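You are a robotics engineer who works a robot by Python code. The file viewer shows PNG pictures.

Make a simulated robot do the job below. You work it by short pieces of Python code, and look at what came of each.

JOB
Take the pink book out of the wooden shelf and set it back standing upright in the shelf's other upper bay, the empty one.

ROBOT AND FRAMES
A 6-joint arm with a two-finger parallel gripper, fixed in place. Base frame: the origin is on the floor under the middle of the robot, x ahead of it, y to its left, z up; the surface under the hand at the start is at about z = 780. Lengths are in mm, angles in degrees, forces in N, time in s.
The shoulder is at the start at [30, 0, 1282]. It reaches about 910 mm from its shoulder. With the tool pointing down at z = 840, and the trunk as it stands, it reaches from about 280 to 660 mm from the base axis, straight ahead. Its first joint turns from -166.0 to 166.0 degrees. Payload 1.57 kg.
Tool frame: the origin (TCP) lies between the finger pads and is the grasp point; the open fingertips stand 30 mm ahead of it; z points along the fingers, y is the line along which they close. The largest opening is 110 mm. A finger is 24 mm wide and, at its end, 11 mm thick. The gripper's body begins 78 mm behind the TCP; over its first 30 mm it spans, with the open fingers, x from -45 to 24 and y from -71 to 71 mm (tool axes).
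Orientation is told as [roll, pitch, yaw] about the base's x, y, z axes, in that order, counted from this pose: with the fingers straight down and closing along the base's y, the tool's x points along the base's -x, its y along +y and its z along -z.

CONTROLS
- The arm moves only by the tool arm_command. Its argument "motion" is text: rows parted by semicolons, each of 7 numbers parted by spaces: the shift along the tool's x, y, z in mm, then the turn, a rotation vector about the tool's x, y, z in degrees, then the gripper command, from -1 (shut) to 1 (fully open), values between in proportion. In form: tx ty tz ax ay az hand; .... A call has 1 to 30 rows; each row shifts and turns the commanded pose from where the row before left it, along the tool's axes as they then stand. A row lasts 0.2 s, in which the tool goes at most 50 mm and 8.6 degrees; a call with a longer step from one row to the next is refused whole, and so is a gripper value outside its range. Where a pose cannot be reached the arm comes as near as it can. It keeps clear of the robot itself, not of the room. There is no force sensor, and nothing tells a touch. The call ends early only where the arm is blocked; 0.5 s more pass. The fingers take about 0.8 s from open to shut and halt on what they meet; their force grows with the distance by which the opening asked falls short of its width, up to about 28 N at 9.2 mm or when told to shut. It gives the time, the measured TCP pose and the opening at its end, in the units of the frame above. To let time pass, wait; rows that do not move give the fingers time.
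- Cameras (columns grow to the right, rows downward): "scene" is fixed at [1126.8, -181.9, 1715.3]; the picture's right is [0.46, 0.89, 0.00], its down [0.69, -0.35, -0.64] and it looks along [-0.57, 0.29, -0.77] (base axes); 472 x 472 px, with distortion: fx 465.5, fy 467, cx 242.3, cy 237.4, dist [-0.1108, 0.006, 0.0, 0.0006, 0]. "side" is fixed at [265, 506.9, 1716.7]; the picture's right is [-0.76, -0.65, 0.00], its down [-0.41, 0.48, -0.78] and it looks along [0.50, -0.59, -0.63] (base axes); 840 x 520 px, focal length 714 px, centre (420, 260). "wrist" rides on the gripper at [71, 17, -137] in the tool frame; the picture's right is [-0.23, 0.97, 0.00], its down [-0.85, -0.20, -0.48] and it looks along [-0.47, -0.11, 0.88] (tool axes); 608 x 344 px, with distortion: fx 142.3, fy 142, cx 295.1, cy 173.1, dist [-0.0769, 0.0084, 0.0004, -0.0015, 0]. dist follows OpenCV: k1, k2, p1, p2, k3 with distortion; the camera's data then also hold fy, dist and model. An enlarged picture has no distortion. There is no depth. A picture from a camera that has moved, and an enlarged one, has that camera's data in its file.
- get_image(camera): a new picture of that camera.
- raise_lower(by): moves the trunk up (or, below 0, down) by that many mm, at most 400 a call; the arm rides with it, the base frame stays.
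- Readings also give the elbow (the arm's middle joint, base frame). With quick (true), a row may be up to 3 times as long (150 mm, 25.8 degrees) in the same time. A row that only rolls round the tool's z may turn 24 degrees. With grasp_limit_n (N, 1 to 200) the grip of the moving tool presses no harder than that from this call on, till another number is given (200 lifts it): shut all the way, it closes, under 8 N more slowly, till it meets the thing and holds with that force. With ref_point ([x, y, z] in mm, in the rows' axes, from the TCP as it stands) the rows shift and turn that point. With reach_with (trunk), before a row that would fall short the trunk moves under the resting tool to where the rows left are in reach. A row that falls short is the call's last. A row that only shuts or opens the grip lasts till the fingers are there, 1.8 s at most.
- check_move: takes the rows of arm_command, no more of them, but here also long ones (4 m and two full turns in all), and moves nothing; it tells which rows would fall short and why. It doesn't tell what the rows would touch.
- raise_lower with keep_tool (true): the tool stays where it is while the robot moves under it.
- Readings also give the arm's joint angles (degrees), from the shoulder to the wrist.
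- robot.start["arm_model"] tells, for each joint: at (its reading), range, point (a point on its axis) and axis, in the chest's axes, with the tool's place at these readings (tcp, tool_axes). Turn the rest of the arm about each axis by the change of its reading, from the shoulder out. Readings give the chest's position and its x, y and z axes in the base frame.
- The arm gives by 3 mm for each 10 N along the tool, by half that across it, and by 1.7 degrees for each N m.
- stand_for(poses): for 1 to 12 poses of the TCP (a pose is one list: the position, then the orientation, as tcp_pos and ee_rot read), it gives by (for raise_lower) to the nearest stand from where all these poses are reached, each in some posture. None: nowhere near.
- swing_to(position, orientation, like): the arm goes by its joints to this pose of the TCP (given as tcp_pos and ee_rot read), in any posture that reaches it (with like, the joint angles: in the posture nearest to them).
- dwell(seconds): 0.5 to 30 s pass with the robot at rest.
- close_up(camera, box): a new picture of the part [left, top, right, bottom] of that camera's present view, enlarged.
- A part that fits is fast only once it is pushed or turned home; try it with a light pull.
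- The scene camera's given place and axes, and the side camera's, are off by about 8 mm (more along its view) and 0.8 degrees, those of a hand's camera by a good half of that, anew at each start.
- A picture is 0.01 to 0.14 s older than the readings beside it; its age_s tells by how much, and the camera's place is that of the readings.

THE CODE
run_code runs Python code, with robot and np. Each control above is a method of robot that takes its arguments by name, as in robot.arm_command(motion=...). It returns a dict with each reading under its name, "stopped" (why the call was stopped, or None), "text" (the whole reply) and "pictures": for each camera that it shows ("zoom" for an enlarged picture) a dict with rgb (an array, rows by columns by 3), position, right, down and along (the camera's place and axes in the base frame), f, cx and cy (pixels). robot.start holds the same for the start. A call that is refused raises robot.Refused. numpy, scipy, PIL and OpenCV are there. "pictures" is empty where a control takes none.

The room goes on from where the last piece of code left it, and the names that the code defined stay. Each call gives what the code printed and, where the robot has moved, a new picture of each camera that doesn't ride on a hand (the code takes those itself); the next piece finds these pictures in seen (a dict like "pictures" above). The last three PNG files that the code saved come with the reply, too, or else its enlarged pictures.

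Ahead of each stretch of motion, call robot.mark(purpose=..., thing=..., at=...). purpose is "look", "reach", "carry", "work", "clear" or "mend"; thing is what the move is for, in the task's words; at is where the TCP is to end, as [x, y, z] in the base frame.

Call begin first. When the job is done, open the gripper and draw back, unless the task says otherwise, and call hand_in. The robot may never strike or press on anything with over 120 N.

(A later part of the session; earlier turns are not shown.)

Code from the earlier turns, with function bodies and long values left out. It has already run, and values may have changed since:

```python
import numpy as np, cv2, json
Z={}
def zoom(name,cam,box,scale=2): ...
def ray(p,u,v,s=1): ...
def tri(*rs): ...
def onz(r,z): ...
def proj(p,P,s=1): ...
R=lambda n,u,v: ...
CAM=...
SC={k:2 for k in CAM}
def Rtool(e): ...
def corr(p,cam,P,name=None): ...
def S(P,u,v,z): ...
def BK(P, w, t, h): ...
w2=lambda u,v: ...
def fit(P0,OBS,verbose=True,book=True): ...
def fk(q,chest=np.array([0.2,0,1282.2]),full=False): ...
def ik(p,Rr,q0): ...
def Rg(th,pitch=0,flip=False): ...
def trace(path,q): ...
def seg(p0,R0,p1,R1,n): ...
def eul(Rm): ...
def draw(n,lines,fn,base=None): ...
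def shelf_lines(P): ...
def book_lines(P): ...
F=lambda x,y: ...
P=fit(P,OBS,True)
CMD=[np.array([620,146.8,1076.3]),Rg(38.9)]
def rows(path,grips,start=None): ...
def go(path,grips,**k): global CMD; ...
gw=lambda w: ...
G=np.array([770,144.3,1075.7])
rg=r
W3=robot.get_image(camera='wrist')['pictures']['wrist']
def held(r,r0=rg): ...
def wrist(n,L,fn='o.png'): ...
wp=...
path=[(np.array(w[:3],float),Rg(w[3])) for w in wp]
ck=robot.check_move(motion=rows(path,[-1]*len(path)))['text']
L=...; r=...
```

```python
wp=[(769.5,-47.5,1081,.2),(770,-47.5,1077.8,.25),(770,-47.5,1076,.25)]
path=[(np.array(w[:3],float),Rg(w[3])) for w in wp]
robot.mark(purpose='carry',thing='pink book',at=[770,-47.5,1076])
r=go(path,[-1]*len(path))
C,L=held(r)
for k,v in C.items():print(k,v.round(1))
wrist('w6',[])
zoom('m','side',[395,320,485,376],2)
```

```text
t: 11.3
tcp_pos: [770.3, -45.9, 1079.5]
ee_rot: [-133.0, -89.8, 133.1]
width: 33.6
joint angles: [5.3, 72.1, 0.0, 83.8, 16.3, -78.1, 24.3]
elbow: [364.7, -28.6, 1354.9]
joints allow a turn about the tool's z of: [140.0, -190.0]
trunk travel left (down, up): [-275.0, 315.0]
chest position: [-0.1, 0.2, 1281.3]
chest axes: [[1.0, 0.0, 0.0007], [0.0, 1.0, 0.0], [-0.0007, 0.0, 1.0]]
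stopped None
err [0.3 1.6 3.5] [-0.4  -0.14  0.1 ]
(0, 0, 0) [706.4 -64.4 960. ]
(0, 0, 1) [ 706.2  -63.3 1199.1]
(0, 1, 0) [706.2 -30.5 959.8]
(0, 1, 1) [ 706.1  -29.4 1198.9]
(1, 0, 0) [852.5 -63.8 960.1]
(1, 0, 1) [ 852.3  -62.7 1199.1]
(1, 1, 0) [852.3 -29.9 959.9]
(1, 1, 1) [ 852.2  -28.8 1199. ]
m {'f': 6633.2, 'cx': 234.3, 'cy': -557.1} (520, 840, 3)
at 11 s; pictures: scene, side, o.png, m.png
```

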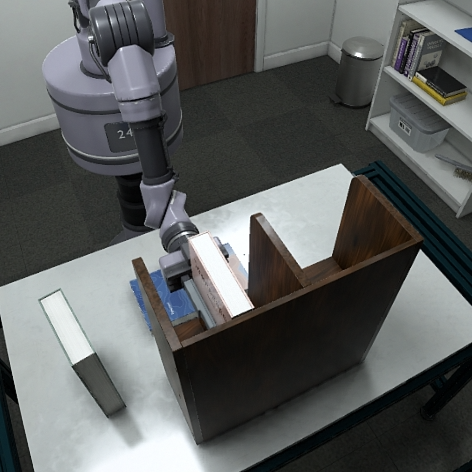

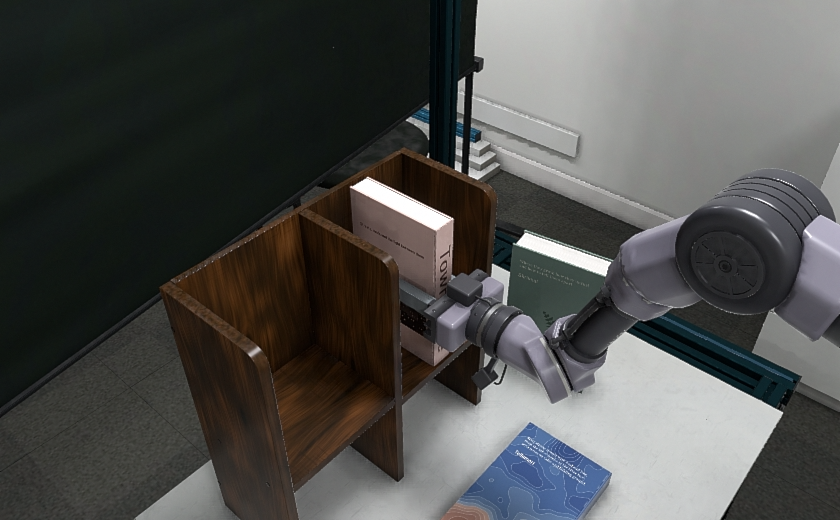

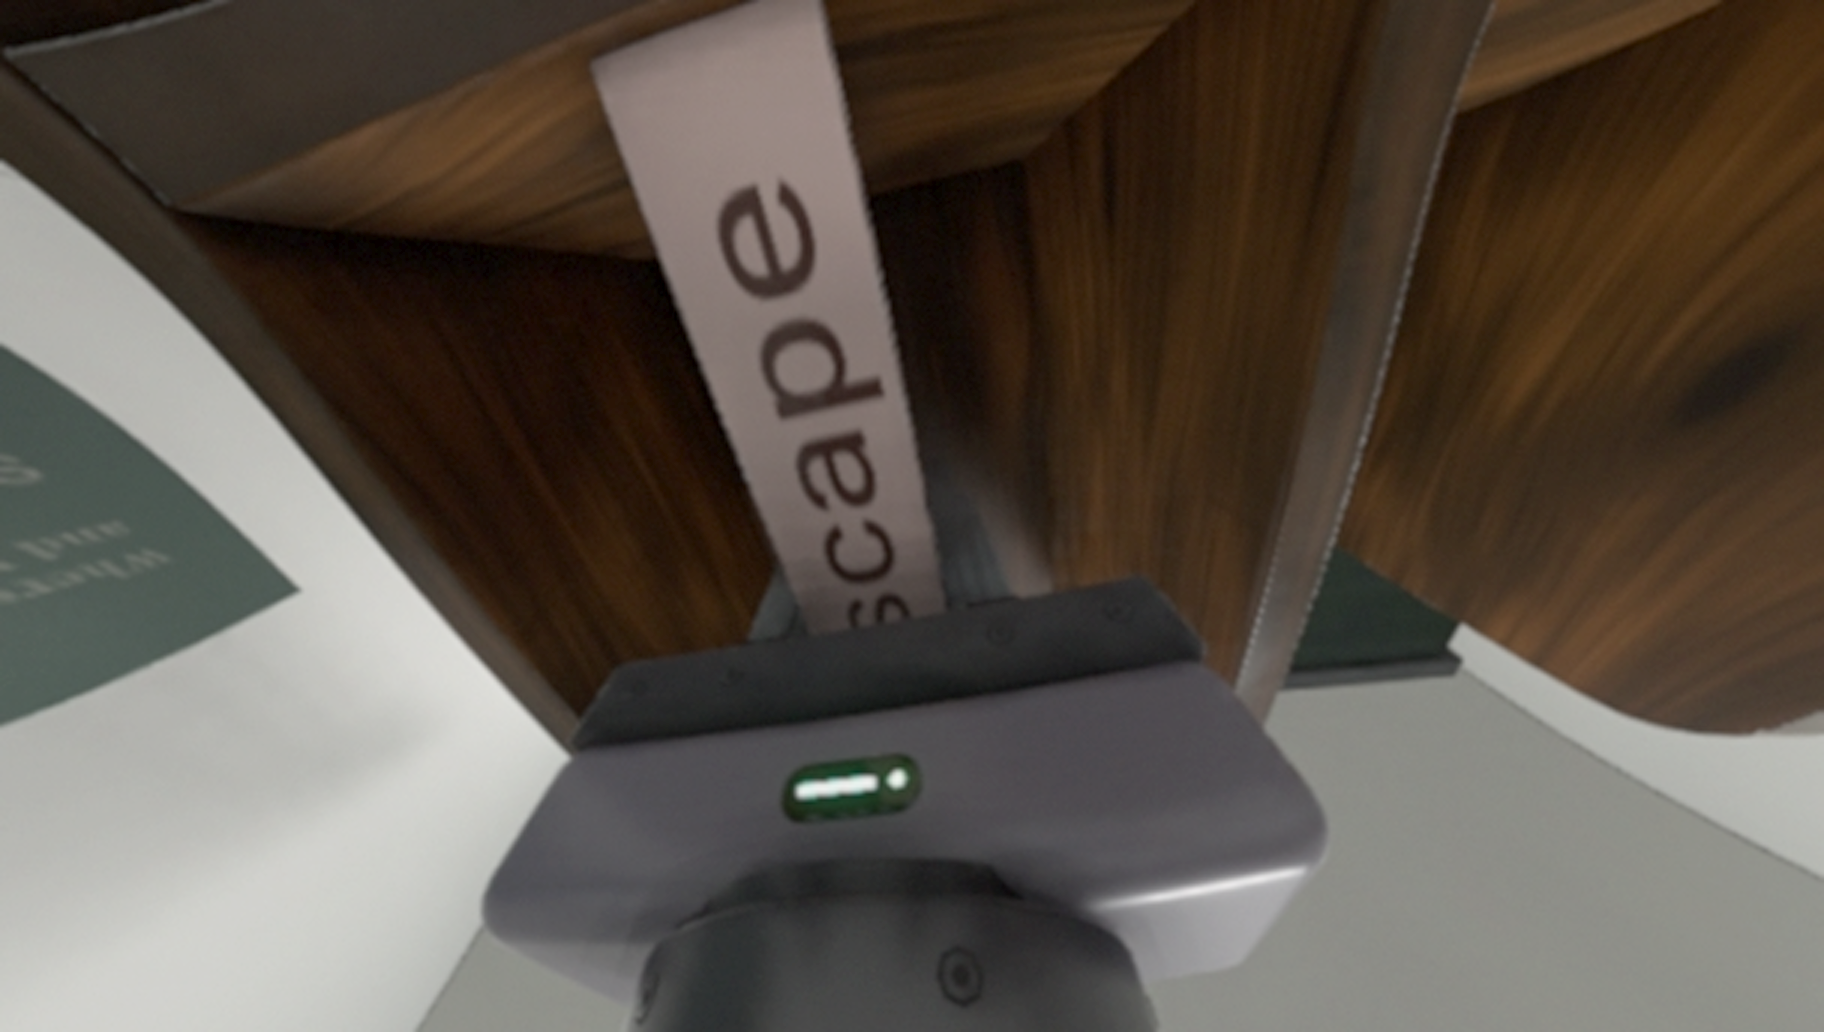

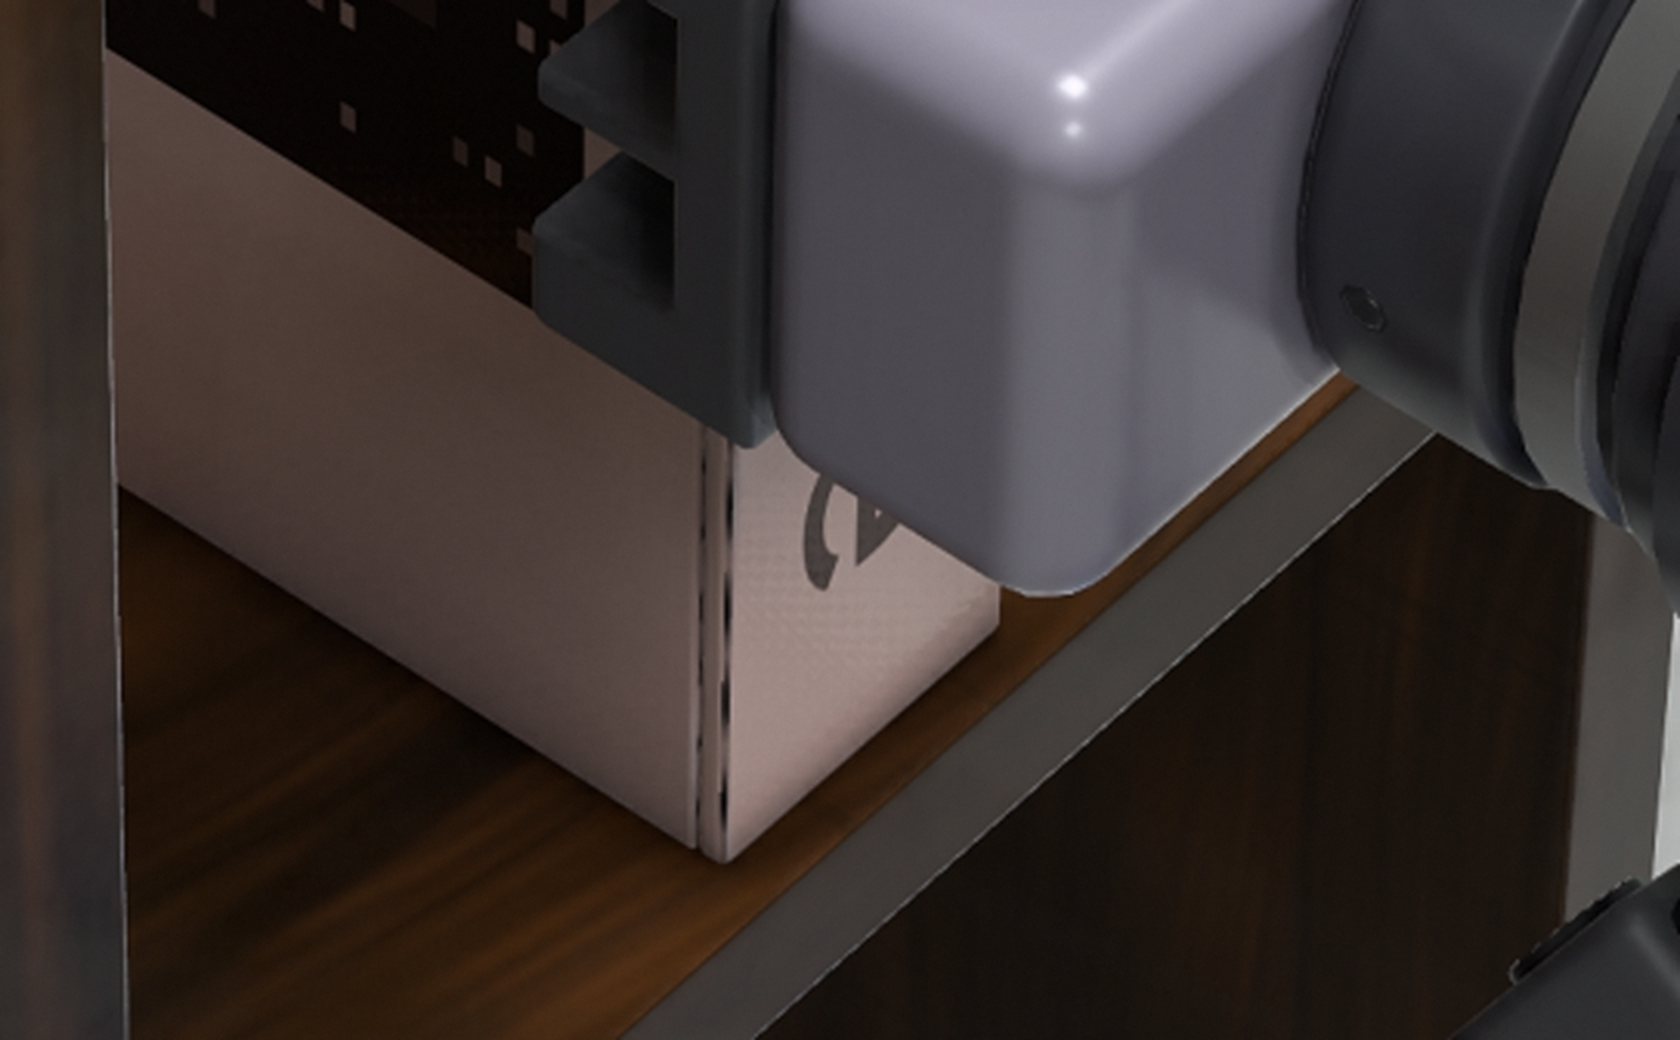

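```python
robot.mark(purpose='clear',thing='pink book',at=[590,-47,1080])
Rr=CMD[1]
r=go([(np.array([770,-47,1077.5]),Rr),(np.array([770,-47,1078.]),Rr),(np.array([770,-47,1078.]),Rr)],[gw(45),gw(70),gw(80)])
if r['width']>60:
    path=[(np.array([x,-47,z],float),Rr) for x,z in((752,1078),(715,1079),(670,1080),(625,1080),(590,1080))]
    r=go(path,[gw(85),gw(95),1,1,1])
wrist('w7',[])
zoom('m','side',[310,150,630,420],2);draw('m',L,'m.png')
zoom('n','scene',[120,190,330,400],2);draw('n',L,'n.png')
```

```text
t: 12.4
tcp_pos: [769.4, -46.7, 1077.6]
ee_rot: [109.8, -89.9, -109.9]
width: 79.8
joint angles: [5.4, 72.1, 0.0, 84.1, 16.4, -78.3, 24.6]
elbow: [369.0, -31.3, 1354.5]
joints allow a turn about the tool's z of: [140.0, -190.0]
trunk travel left (down, up): [-275.0, 315.0]
chest position: [0.1, 0.1, 1282.6]
chest axes: [[1.0, 0.0, 0.0], [0.0, 1.0, 0.0001], [0.0, -0.0001, 1.0]]
stopped None
err [-0.6  0.3 -0.4] [-0.16 -0.03 -0.1 ]
t: 14.4
tcp_pos: [592.5, -47.4, 1080.1]
ee_rot: [53.1, -89.9, -53.2]
width: 109.8
joint angles: [8.3, 63.8, 0.0, 123.1, 32.3, -119.4, 39.7]
elbow: [351.8, -46.5, 1400.1]
joints allow a turn about the tool's z of: [130.0, -210.0]
trunk travel left (down, up): [-275.0, 315.0]
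chest position: [0.1, 0.2, 1282.6]
chest axes: [[1.0, 0.0, 0.0], [0.0, 1.0, 0.0], [0.0, 0.0, 1.0]]
stopped None
err [ 2.5 -0.4  0.1] [-0.17  0.06 -0.1 ]
m {'f': 1375.8, 'cx': 323.7, 'cy': 211.9} (520, 840, 3)
n {'f': 1025.4, 'cx': 275.4, 'cy': 105.9} (472, 472, 3)
at 14 s; pictures: scene, side, o.png, m.png, n.png
```

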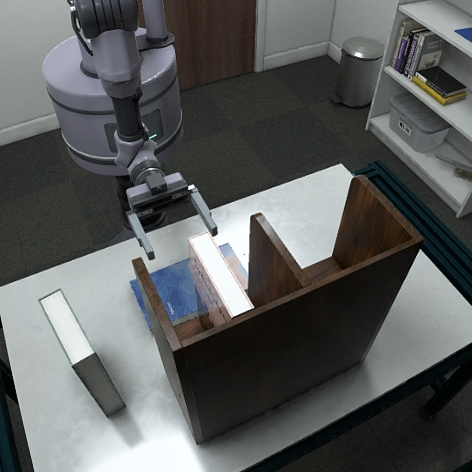

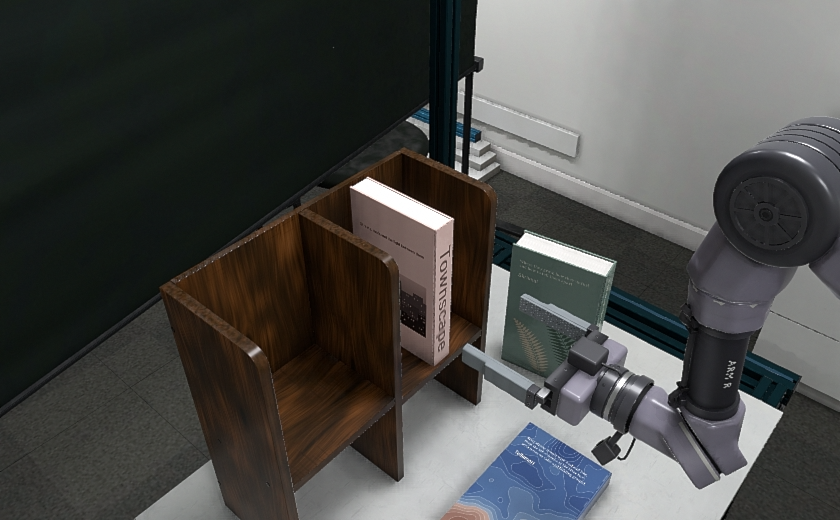

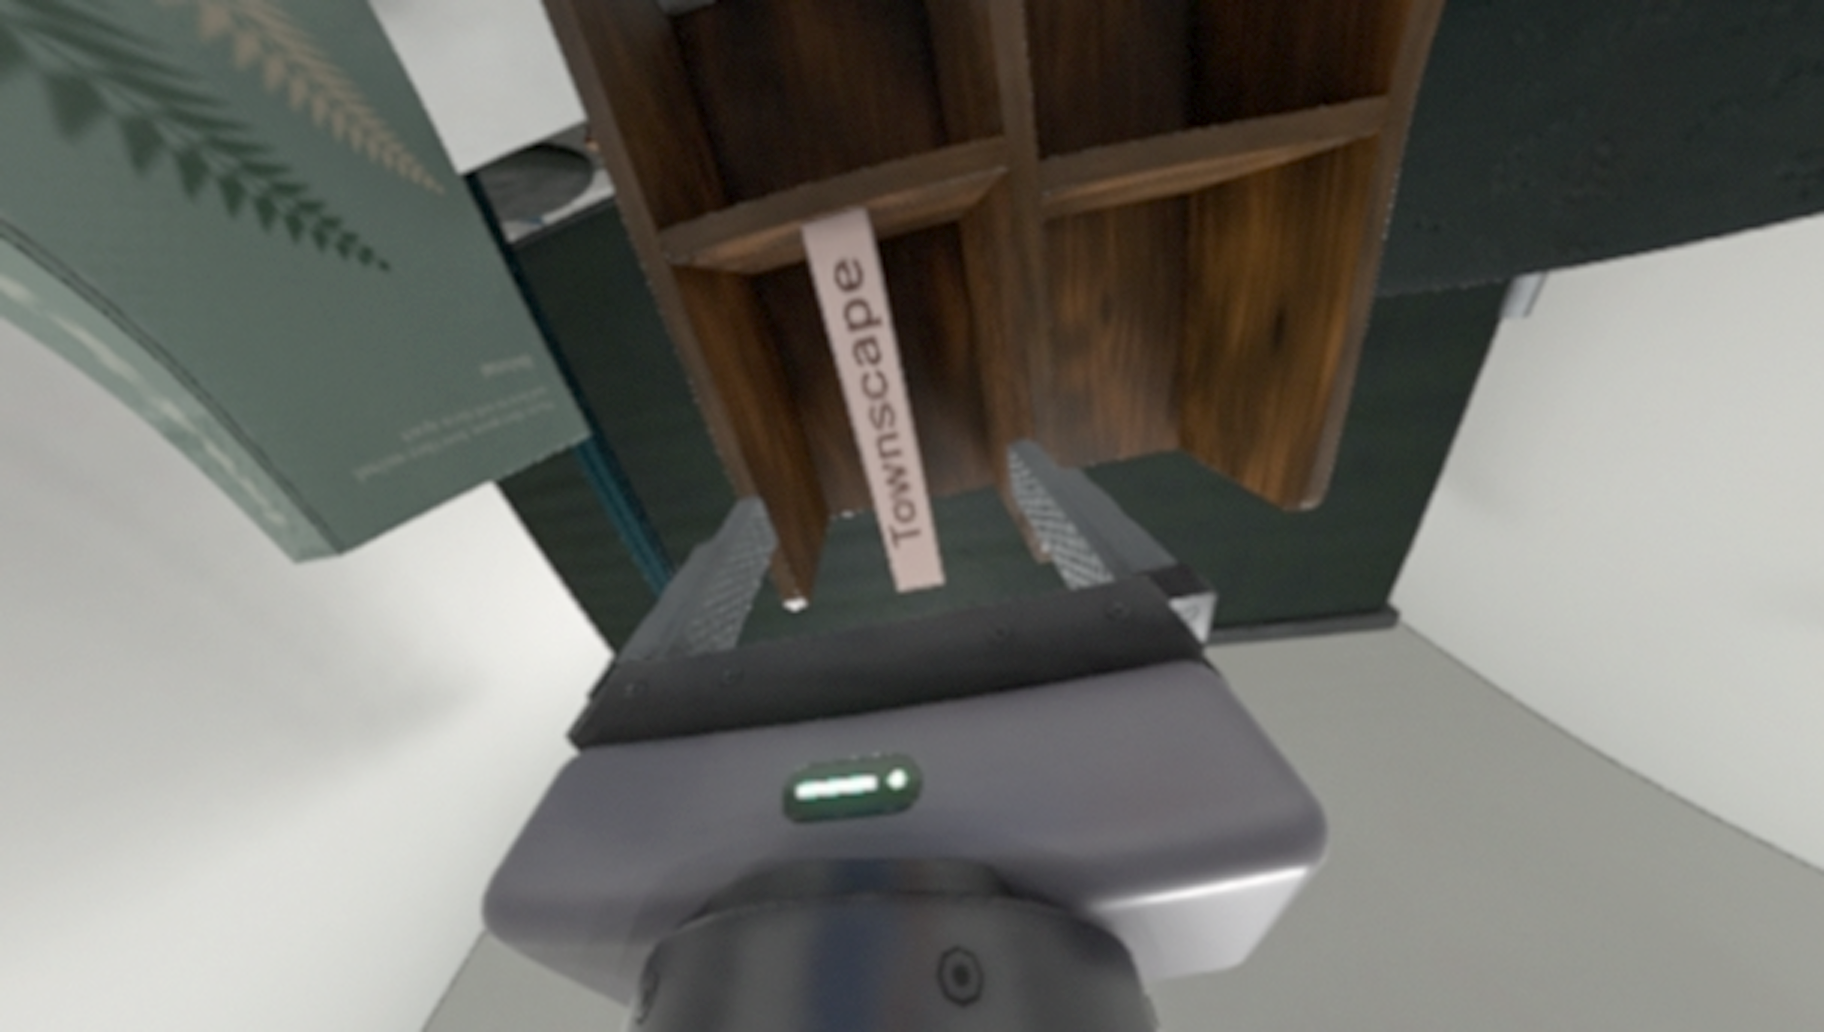

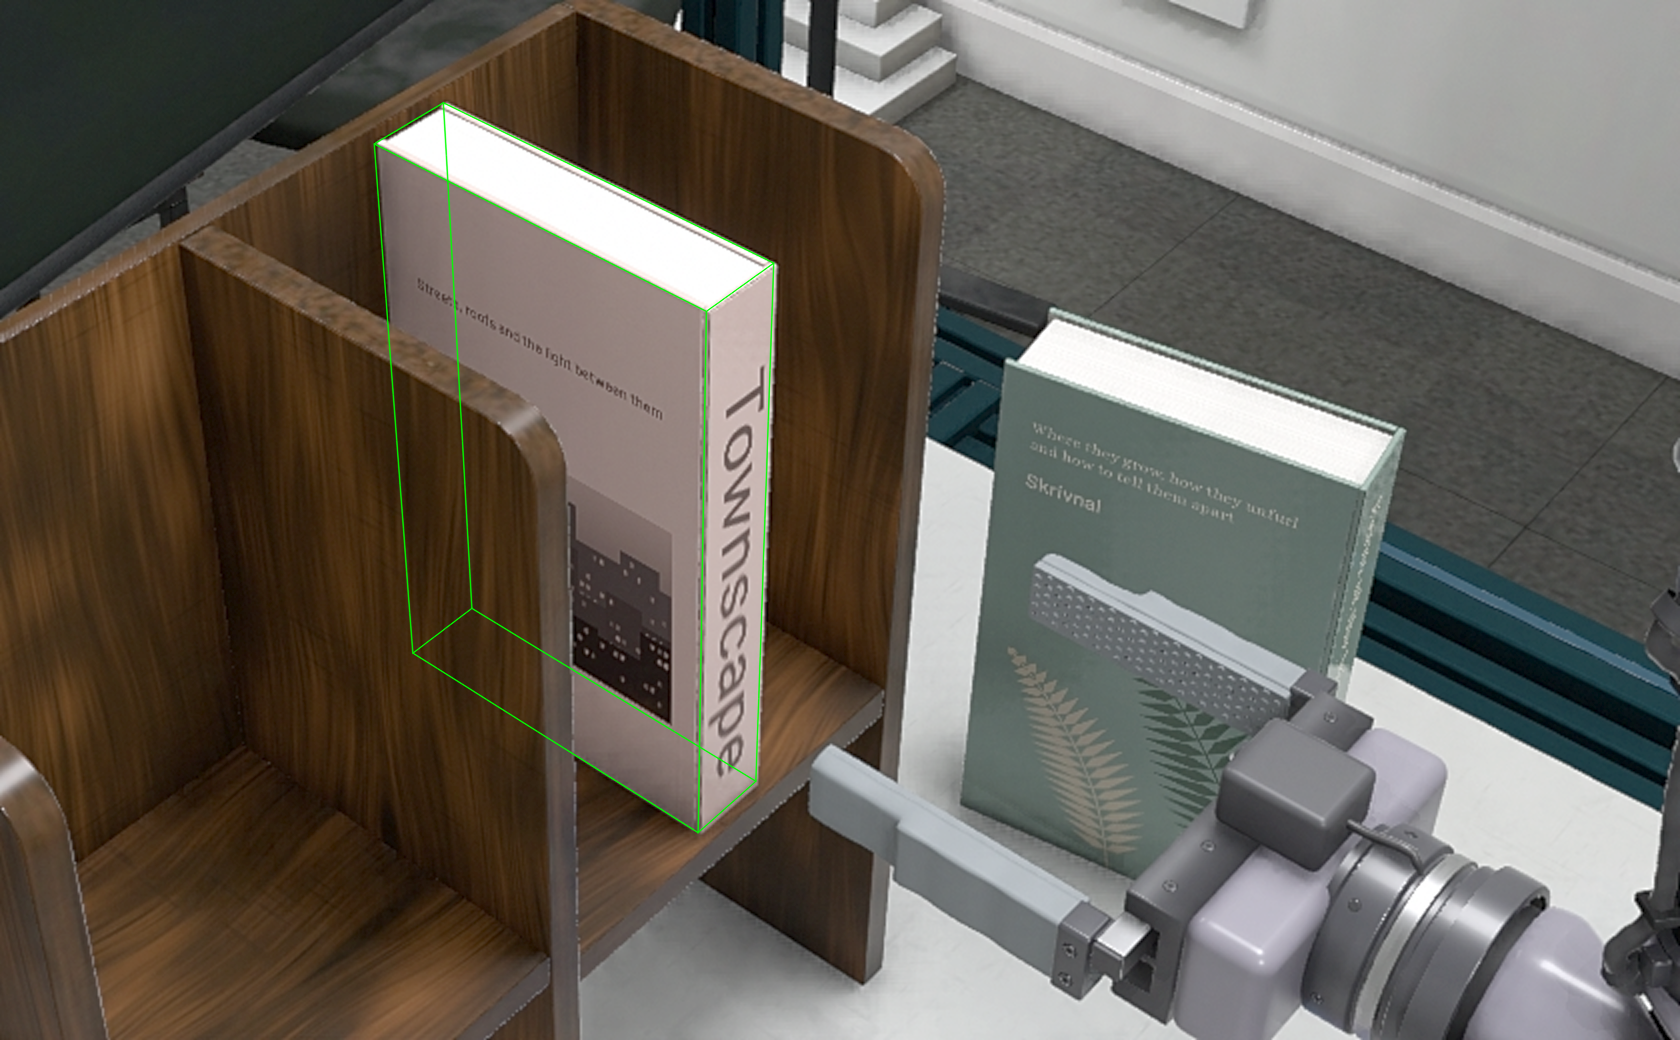

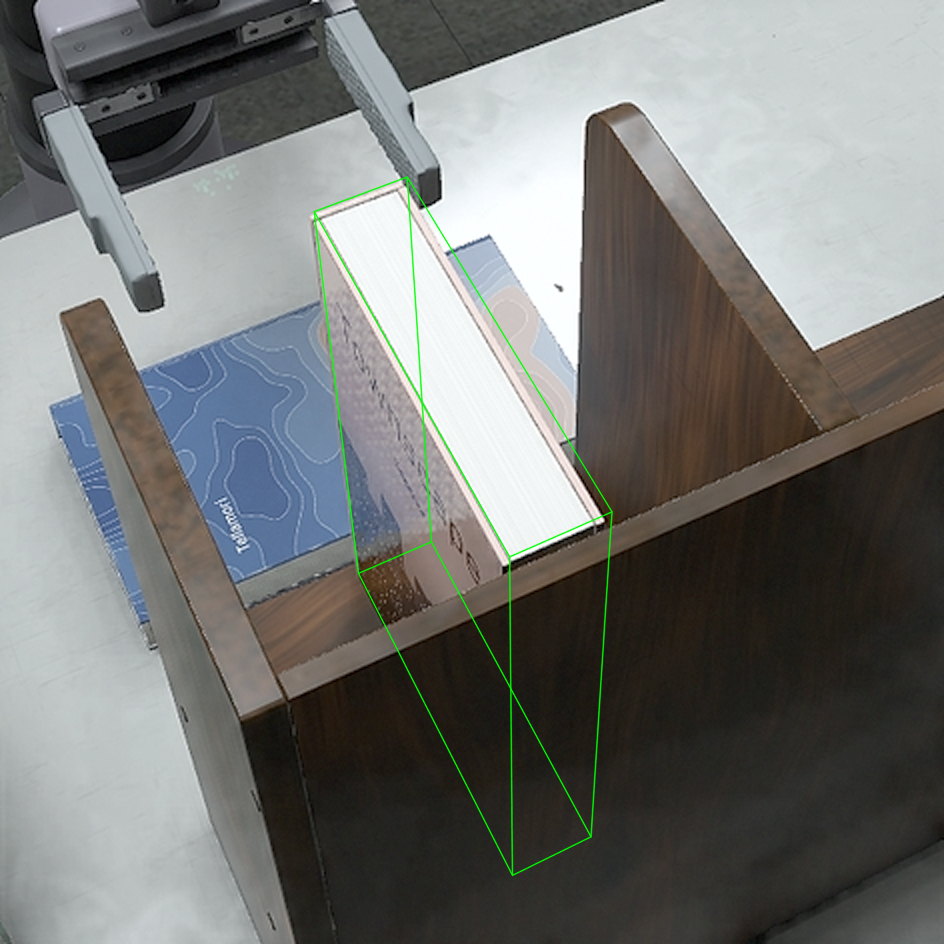

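Request:
hand_in()

```text
Handed in.
```

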